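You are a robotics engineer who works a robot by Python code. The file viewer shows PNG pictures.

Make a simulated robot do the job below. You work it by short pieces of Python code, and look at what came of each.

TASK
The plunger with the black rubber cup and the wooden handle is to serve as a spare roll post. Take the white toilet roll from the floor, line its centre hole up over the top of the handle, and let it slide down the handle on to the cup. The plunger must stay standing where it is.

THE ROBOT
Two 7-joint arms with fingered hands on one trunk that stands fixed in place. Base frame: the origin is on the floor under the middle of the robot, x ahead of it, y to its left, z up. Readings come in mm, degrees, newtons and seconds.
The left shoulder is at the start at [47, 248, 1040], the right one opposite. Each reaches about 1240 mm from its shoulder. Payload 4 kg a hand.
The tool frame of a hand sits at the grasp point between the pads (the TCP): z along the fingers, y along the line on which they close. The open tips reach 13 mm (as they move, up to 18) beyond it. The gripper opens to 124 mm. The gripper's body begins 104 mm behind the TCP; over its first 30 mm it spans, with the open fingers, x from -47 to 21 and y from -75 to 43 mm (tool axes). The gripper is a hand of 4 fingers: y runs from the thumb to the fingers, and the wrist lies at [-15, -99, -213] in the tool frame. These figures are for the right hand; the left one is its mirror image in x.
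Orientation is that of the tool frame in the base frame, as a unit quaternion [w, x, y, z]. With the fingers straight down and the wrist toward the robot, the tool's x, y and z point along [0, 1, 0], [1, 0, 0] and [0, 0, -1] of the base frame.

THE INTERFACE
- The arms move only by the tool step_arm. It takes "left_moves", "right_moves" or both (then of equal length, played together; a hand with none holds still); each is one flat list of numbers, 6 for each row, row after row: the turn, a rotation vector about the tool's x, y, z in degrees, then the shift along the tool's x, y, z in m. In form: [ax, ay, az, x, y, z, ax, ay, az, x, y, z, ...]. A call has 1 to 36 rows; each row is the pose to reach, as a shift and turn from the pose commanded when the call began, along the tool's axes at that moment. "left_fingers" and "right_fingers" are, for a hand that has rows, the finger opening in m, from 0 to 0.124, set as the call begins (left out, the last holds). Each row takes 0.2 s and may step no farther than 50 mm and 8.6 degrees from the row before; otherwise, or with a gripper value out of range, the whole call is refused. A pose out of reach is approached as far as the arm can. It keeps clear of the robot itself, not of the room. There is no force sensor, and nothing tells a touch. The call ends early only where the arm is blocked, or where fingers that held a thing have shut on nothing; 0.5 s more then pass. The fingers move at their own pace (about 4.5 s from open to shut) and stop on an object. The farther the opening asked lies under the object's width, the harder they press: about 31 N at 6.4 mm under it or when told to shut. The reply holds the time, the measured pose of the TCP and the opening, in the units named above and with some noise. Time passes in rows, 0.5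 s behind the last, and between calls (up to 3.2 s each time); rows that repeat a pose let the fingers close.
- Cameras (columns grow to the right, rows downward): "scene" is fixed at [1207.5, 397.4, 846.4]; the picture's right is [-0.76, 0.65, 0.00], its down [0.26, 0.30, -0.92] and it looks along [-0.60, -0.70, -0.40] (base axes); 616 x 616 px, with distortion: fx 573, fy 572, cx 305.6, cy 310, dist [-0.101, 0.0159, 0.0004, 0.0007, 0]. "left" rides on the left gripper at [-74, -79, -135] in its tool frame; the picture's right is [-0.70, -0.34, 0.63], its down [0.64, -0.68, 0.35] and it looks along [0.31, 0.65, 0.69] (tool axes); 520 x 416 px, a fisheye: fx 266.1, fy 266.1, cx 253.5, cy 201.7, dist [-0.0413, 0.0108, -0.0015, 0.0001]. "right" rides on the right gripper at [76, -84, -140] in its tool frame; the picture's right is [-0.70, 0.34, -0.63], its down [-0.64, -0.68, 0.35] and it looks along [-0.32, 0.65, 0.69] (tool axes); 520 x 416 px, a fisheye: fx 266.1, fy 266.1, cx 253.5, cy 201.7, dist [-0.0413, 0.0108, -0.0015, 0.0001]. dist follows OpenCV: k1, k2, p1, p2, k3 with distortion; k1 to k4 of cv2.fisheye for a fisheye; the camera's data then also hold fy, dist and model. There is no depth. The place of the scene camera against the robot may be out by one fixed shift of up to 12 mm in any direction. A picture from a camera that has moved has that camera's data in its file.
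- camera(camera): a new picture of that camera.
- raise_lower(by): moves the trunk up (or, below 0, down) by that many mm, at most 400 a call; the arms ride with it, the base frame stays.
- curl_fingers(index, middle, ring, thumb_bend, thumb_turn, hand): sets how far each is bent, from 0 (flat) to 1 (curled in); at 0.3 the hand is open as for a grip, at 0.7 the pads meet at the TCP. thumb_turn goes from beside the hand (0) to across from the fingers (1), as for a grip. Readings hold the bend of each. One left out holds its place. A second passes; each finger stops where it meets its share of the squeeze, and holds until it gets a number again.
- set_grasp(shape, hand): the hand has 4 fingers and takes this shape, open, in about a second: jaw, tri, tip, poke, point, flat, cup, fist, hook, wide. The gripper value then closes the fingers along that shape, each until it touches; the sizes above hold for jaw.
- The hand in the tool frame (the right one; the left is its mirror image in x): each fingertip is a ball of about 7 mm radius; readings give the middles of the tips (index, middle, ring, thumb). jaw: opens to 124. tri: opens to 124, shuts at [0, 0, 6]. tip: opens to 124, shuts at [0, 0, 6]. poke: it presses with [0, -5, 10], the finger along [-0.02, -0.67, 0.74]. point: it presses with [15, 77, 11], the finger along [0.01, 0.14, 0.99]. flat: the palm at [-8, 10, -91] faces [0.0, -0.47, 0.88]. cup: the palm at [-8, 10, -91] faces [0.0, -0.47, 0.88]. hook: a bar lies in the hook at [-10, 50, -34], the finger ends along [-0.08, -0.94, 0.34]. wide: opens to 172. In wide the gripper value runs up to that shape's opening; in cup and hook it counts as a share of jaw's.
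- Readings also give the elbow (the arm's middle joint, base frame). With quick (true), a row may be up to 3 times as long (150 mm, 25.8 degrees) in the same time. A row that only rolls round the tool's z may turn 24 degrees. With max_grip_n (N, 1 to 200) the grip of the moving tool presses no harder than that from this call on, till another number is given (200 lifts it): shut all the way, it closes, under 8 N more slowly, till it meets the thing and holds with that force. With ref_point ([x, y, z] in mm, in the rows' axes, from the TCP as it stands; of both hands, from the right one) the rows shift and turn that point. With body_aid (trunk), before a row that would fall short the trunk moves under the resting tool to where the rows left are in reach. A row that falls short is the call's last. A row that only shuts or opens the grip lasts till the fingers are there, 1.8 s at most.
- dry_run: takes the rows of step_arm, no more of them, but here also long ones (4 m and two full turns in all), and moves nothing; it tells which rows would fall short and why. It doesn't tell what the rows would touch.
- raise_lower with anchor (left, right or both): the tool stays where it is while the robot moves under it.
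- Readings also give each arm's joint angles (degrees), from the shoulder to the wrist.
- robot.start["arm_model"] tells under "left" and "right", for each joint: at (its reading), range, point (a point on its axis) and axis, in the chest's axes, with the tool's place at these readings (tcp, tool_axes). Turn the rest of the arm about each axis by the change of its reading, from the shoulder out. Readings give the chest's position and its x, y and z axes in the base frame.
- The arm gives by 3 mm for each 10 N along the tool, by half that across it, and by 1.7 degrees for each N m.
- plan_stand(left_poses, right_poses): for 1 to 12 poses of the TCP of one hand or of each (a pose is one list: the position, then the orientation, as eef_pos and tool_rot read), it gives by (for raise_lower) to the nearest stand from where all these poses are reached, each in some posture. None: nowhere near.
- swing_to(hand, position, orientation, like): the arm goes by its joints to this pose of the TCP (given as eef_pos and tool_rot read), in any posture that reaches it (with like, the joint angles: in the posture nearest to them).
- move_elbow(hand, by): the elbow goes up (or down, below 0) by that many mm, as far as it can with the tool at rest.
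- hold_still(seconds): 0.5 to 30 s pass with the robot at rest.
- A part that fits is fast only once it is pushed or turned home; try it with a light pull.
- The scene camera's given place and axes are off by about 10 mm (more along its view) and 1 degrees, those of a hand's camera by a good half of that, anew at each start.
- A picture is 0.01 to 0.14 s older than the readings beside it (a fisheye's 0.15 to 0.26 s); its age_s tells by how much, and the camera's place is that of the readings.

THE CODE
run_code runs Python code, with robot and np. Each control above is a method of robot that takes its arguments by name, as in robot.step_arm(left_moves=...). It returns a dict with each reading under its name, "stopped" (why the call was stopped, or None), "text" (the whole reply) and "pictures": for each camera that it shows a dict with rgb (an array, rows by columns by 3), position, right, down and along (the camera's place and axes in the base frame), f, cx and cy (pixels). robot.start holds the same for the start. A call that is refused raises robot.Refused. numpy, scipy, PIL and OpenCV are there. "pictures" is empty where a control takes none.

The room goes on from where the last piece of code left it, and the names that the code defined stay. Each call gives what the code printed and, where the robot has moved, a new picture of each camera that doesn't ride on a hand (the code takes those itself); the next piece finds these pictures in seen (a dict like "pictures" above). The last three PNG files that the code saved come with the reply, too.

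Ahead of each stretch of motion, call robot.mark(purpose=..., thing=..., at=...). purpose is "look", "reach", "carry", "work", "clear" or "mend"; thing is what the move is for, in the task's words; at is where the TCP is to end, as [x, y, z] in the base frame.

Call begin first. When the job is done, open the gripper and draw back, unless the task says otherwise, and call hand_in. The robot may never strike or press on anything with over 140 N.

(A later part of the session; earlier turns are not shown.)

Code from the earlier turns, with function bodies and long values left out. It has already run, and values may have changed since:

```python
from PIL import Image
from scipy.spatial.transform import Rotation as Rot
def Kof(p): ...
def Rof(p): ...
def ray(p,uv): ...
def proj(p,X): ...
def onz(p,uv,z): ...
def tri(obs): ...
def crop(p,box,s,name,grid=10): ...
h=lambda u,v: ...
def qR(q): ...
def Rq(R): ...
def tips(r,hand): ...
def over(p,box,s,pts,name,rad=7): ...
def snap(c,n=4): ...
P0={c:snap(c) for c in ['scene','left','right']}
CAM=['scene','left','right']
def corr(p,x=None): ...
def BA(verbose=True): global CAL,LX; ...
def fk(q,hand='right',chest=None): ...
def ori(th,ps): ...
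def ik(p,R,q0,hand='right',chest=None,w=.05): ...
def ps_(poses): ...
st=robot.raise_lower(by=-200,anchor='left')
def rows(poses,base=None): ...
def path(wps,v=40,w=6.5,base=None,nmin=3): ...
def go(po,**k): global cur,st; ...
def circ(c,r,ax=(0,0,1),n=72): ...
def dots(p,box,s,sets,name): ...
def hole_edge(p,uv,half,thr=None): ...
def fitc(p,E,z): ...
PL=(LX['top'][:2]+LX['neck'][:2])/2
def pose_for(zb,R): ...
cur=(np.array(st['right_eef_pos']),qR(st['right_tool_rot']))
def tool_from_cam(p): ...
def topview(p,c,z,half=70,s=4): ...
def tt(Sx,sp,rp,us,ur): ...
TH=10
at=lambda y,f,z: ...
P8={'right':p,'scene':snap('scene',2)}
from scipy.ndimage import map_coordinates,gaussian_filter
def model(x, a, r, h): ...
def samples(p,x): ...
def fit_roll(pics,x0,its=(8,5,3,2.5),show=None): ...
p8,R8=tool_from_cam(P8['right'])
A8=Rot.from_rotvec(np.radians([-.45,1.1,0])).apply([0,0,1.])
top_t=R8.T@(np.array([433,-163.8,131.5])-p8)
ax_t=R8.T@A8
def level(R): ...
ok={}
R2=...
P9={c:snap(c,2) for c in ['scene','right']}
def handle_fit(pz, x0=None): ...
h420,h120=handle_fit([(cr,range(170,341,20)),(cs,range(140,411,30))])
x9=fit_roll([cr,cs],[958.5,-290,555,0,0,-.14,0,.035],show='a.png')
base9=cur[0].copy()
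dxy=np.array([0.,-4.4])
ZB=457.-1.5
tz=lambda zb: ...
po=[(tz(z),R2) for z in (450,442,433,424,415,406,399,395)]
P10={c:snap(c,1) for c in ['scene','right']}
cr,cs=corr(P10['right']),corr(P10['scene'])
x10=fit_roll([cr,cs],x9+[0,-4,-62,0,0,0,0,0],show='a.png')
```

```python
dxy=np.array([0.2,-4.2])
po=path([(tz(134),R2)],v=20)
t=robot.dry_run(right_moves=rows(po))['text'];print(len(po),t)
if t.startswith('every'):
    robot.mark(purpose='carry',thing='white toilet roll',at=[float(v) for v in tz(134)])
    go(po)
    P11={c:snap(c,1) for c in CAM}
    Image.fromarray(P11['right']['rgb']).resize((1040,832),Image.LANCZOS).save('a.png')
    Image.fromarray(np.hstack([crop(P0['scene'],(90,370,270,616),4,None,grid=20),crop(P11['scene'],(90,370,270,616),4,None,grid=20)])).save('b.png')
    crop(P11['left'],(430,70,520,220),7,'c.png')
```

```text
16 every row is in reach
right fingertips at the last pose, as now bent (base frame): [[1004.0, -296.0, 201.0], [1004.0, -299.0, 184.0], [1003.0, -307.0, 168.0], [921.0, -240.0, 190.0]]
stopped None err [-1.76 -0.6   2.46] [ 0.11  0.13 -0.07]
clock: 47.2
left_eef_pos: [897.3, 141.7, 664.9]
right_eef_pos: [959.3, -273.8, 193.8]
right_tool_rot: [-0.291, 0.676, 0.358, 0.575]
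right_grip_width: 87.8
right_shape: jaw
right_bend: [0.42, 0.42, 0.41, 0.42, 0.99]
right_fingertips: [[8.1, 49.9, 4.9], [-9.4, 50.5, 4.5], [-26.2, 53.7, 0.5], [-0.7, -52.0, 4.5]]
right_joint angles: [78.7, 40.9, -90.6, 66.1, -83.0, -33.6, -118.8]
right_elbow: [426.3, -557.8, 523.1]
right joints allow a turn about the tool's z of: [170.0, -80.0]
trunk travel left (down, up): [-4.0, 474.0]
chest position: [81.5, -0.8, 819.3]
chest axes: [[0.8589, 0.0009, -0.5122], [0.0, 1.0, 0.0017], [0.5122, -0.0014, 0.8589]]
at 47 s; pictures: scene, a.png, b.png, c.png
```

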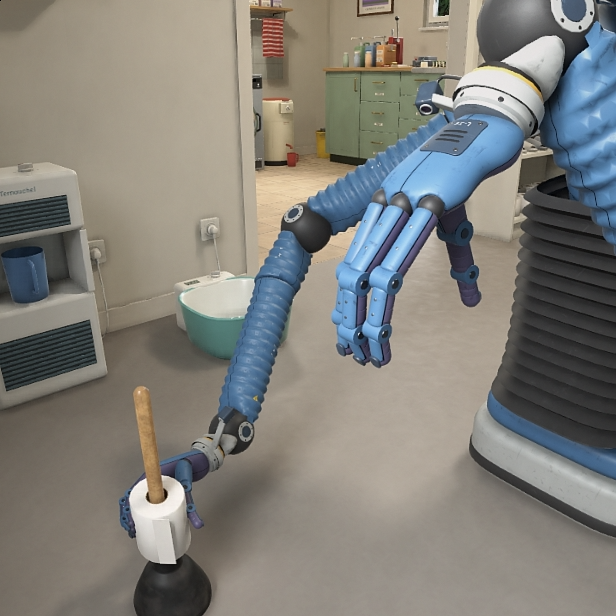

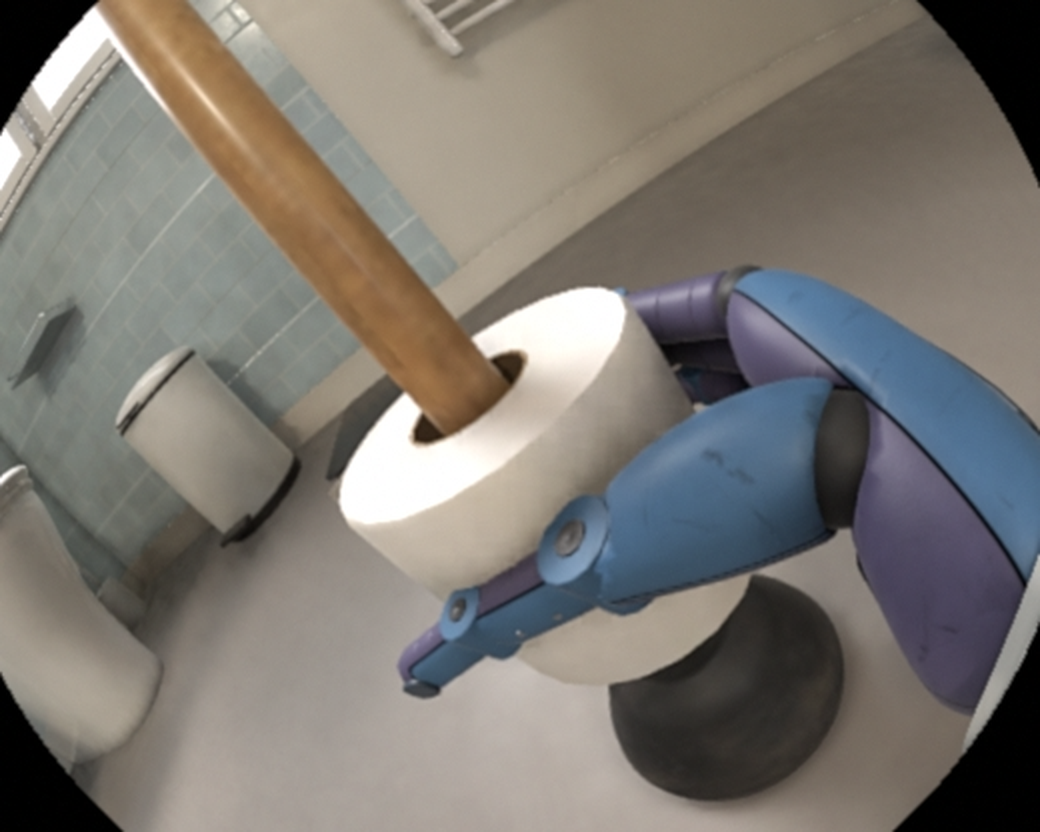

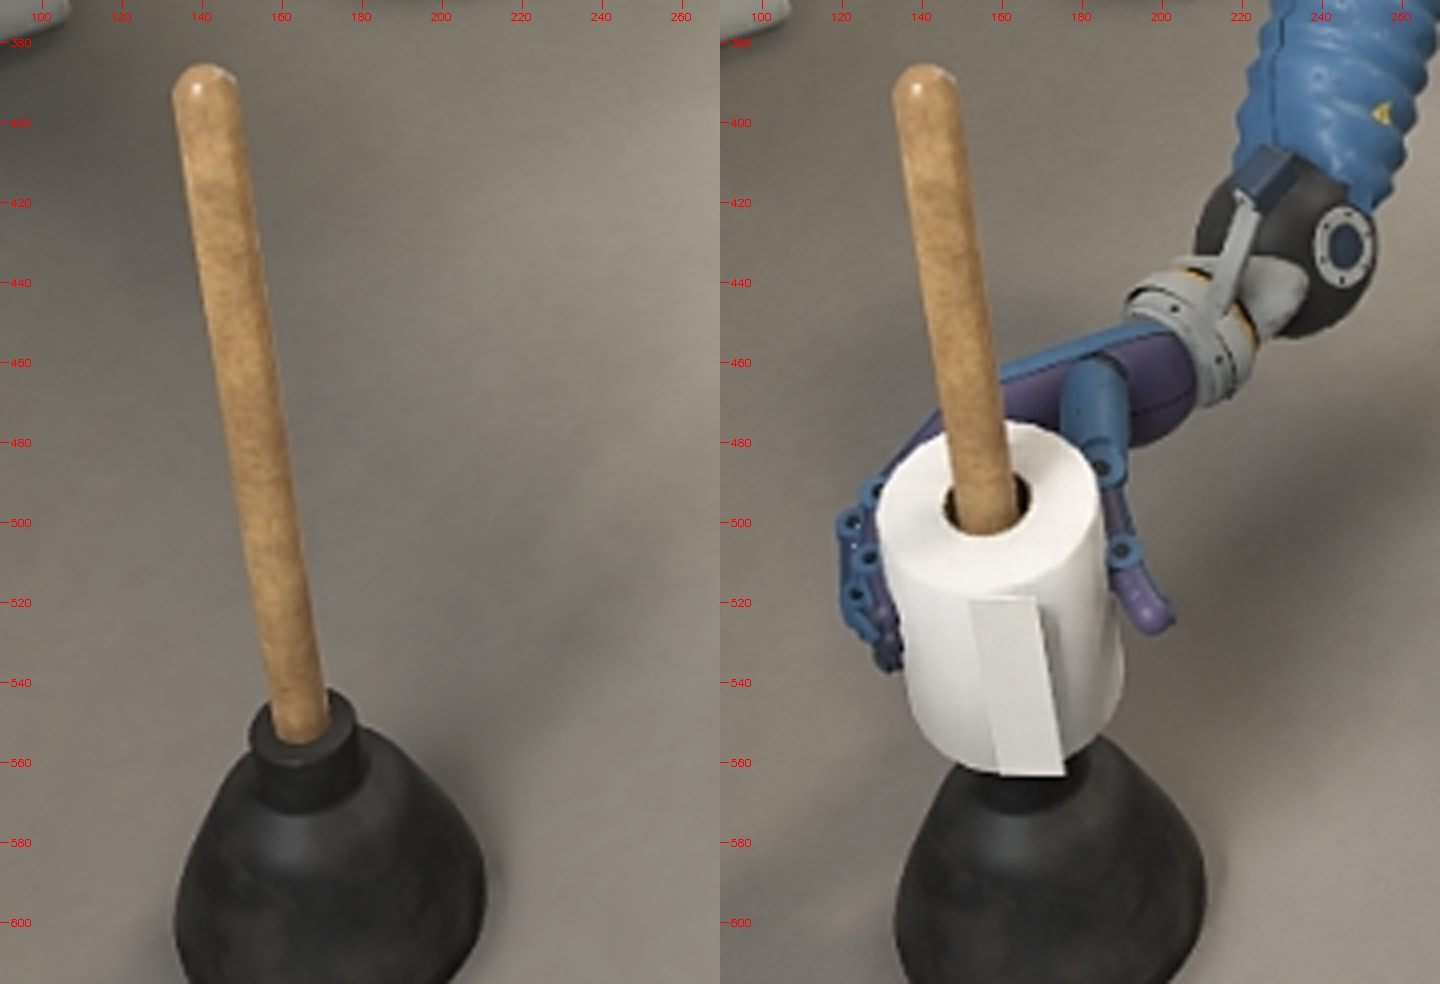

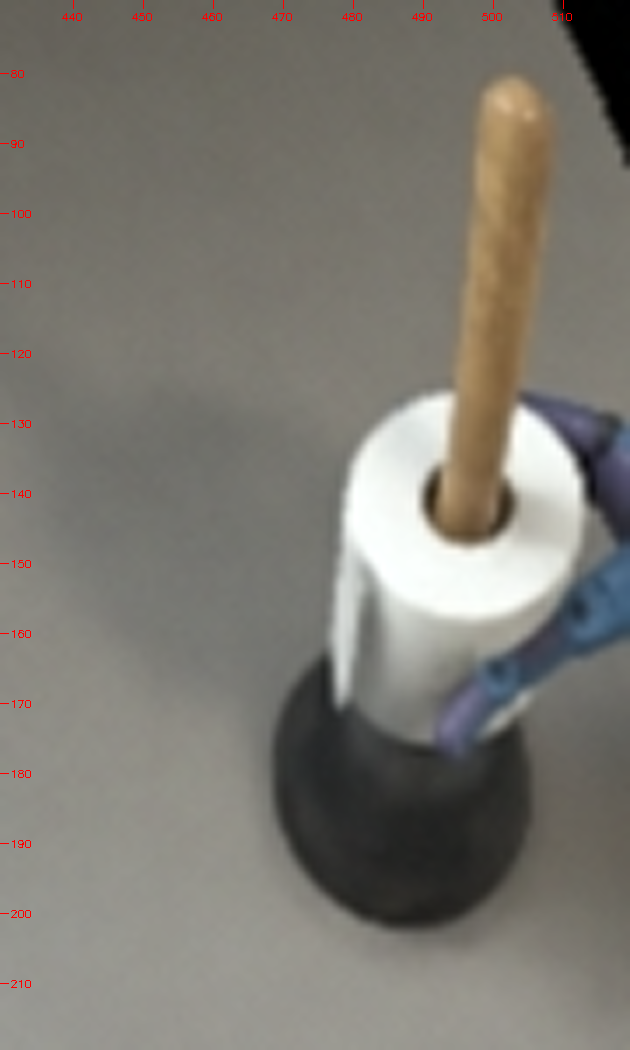

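```python
f2=np.r_[R2[:2,2],0]/np.linalg.norm(R2[:2,2]); y2=np.array([f2[1],-f2[0],0]); b=cur[0].copy()
po=[(b+y2*k,R2) for k in (.7,1.4,2.1,2.8,3.4,4)]
end=b+y2*20-f2*175+[0,0,45]
po2=path([(b+y2*10-f2*30+[0,0,3],R2),(b+y2*15-f2*95+[0,0,14],R2),(end,R2)],v=24,base=po[-1])
t=robot.dry_run(right_moves=rows(po+po2))['text'];print(t)
if t.startswith('every'):
    robot.mark(purpose='clear',thing='white toilet roll',at=[float(v) for v in end])
    go(po,right_fingers=0.124)
    ft=np.array(st['right_fingertips'])
    if ft[:3,1].min()>66 and ft[3,1]<-66: go(po2)
    P12={c:snap(c,1) for c in CAM}
    Image.fromarray(P12['right']['rgb']).resize((1040,832),Image.LANCZOS).save('a.png')
    Image.fromarray(np.hstack([crop(P0['scene'],(90,370,270,616),4,None,grid=20),crop(P12['scene'],(90,370,270,616),4,None,grid=20)])).save('b.png')
```

```text
every row is in reach
right fingertips at the last pose, as now bent (base frame): [[920.0, -451.0, 246.0], [919.0, -454.0, 229.0], [918.0, -461.0, 213.0], [836.0, -394.0, 235.0]]
stopped None err [-1.62 -0.29  0.96] [-0.11  0.2  -0.07]
clock: 50.7
left_eef_pos: [897.4, 141.7, 664.7]
right_eef_pos: [962.7, -275.8, 192.3]
right_tool_rot: [-0.29, 0.677, 0.359, 0.574]
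right_grip_width: 107.1
right_shape: jaw
right_bend: [0.3, 0.3, 0.3, 0.04, 0.98]
right_fingertips: [[7.5, 68.7, 4.7], [-8.5, 69.4, 5.0], [-25.6, 69.6, -0.3], [0.0, -68.8, 0.6]]
right_joint angles: [78.9, 40.8, -90.7, 65.5, -83.4, -33.4, -118.1]
right_elbow: [421.2, -561.1, 522.9]
right joints allow a turn about the tool's z of: [170.0, -70.0]
trunk travel left (down, up): [-4.0, 474.0]
chest position: [81.5, -0.7, 819.3]
chest axes: [[0.8589, 0.0008, -0.5122], [0.0, 1.0, 0.0016], [0.5122, -0.0014, 0.8589]]
stopped None err [-1.69 -1.99  1.56] [-0.11  0.2  -0.07]
clock: 53.4
left_eef_pos: [897.3, 141.6, 664.8]
right_eef_pos: [874.8, -429.7, 237.9]
right_tool_rot: [-0.29, 0.677, 0.359, 0.574]
right_grip_width: 107.1
right_shape: jaw
right_bend: [0.3, 0.3, 0.3, 0.04, 0.98]
right_fingertips: [[7.5, 68.7, 4.7], [-8.5, 69.4, 5.0], [-25.6, 69.6, -0.3], [0.0, -68.8, 0.6]]
right_joint angles: [79.2, 57.7, -94.0, 77.0, -90.9, -36.2, -108.4]
right_elbow: [341.2, -667.5, 593.5]
right joints allow a turn about the tool's z of: [360.0, -130.0]
trunk travel left (down, up): [-4.0, 474.0]
chest position: [82.6, -2.9, 816.3]
chest axes: [[0.8587, 0.0014, -0.5125], [0.0, 1.0, 0.0026], [0.5125, -0.0022, 0.8587]]
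at 55 s; pictures: scene, a.png, b.png
```

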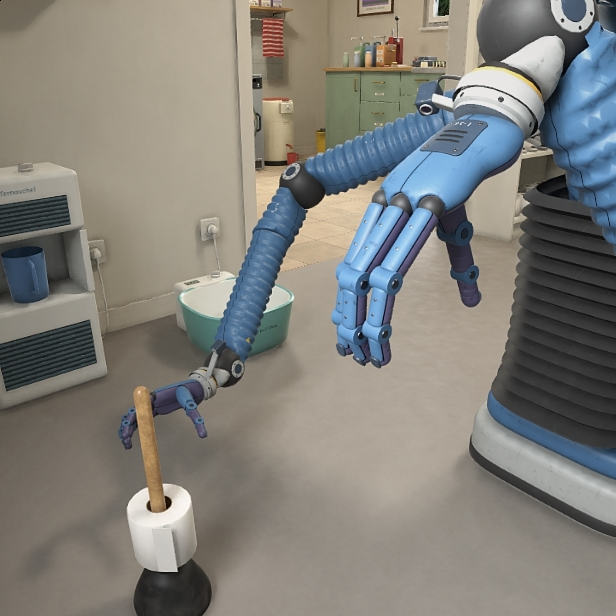

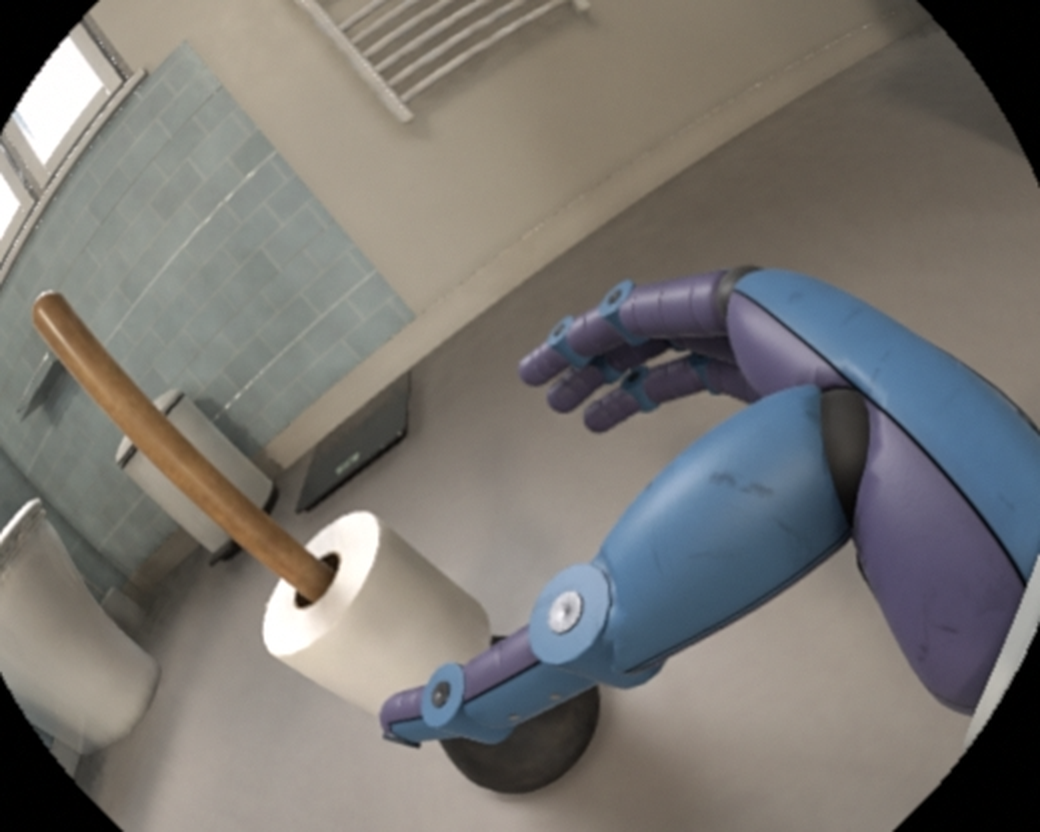

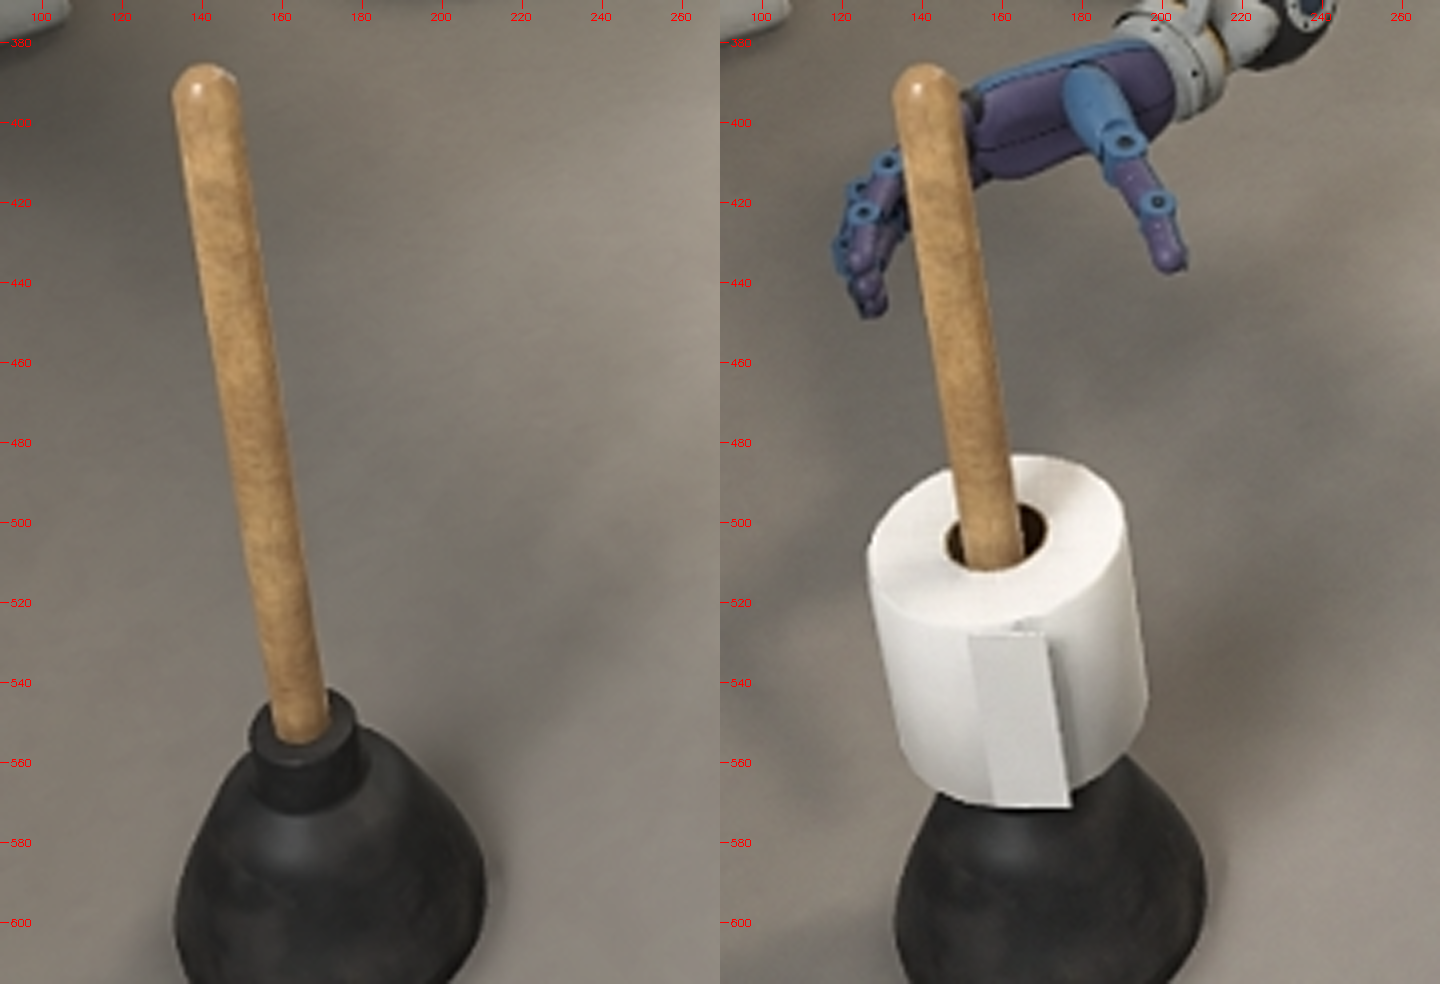

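```python
P13={c:snap(c,1) for c in ['scene','right']}
cr,cs=corr(P13['right']),corr(P13['scene'])
print(tri([(cs,(158.5,503.7)),(cr,(158.3,290))]))
x13=fit_roll([cr,cs],[957,-293,212,0,0,0,0,0],show='a.png')
print('top of rubber cup',LX['neck'][2]); print(handle_fit([(cr,range(260,401,30)),(cs,range(260,351,30))]))
```

```text
(array([ 956.91, -296.05,  211.44]), [array([-0.4, -0.1]), array([-0.1,  0.5])])
top [ 956.72 -295.19  211.77] tilt [-0.44  0.49] scales [0.98 1.01] dir -107.0 rms 0.96 bottom [ 955.88 -295.93  114.77]
top of rubber cup 115.83196630932193
right [-0.65  0.76  0.  ] [[260.  290.  320.  350.  380. ]
 [ -2.4  -2.1  -1.8  -2.1  -1.9]
 [ 22.   21.4  21.6  21.8  21.8]]
scene [ 0.93 -0.36  0.  ] [[260.  290.  320.  350. ]
 [  0.5   0.4   0.3   0.6]
 [ 22.2  22.   22.2  22.8]]
(array([ 960.01, -291.6 ]), array([ 958.94, -293.84]))
at 58 s; pictures: a.png
```

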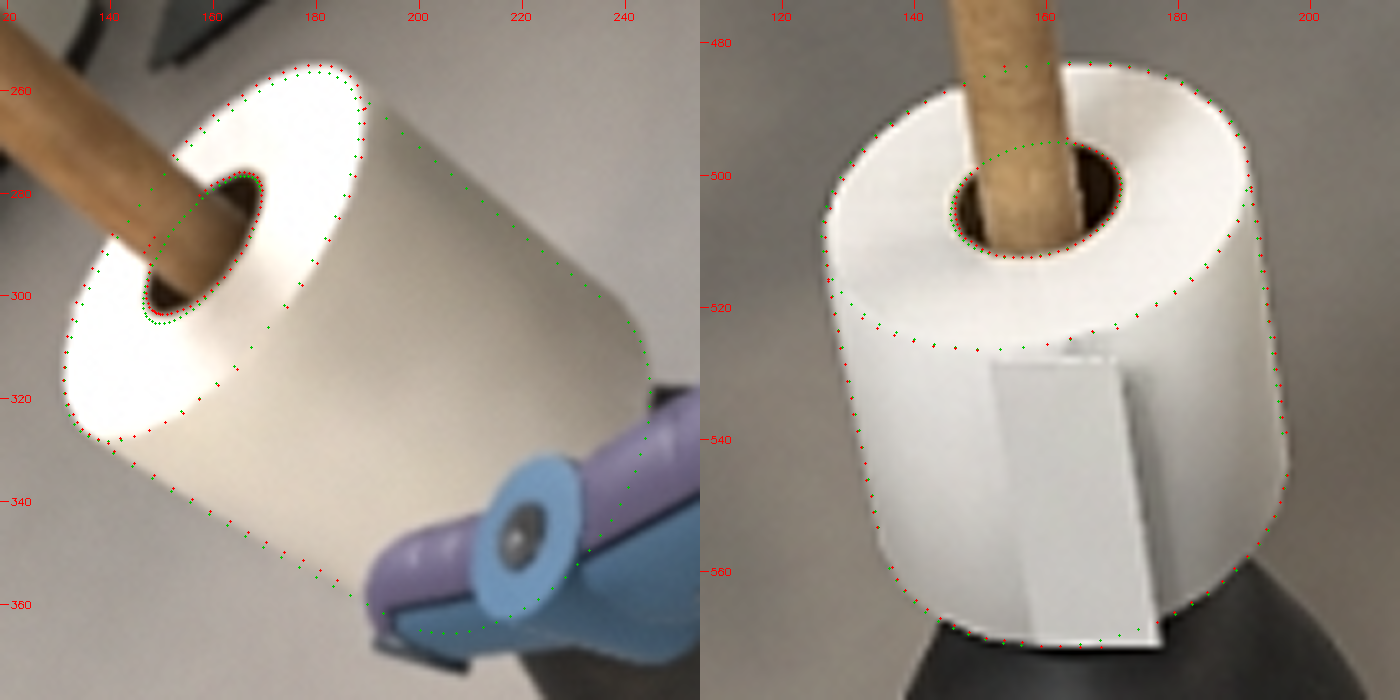

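Request:
hand_in()

```text
Handed in.
```

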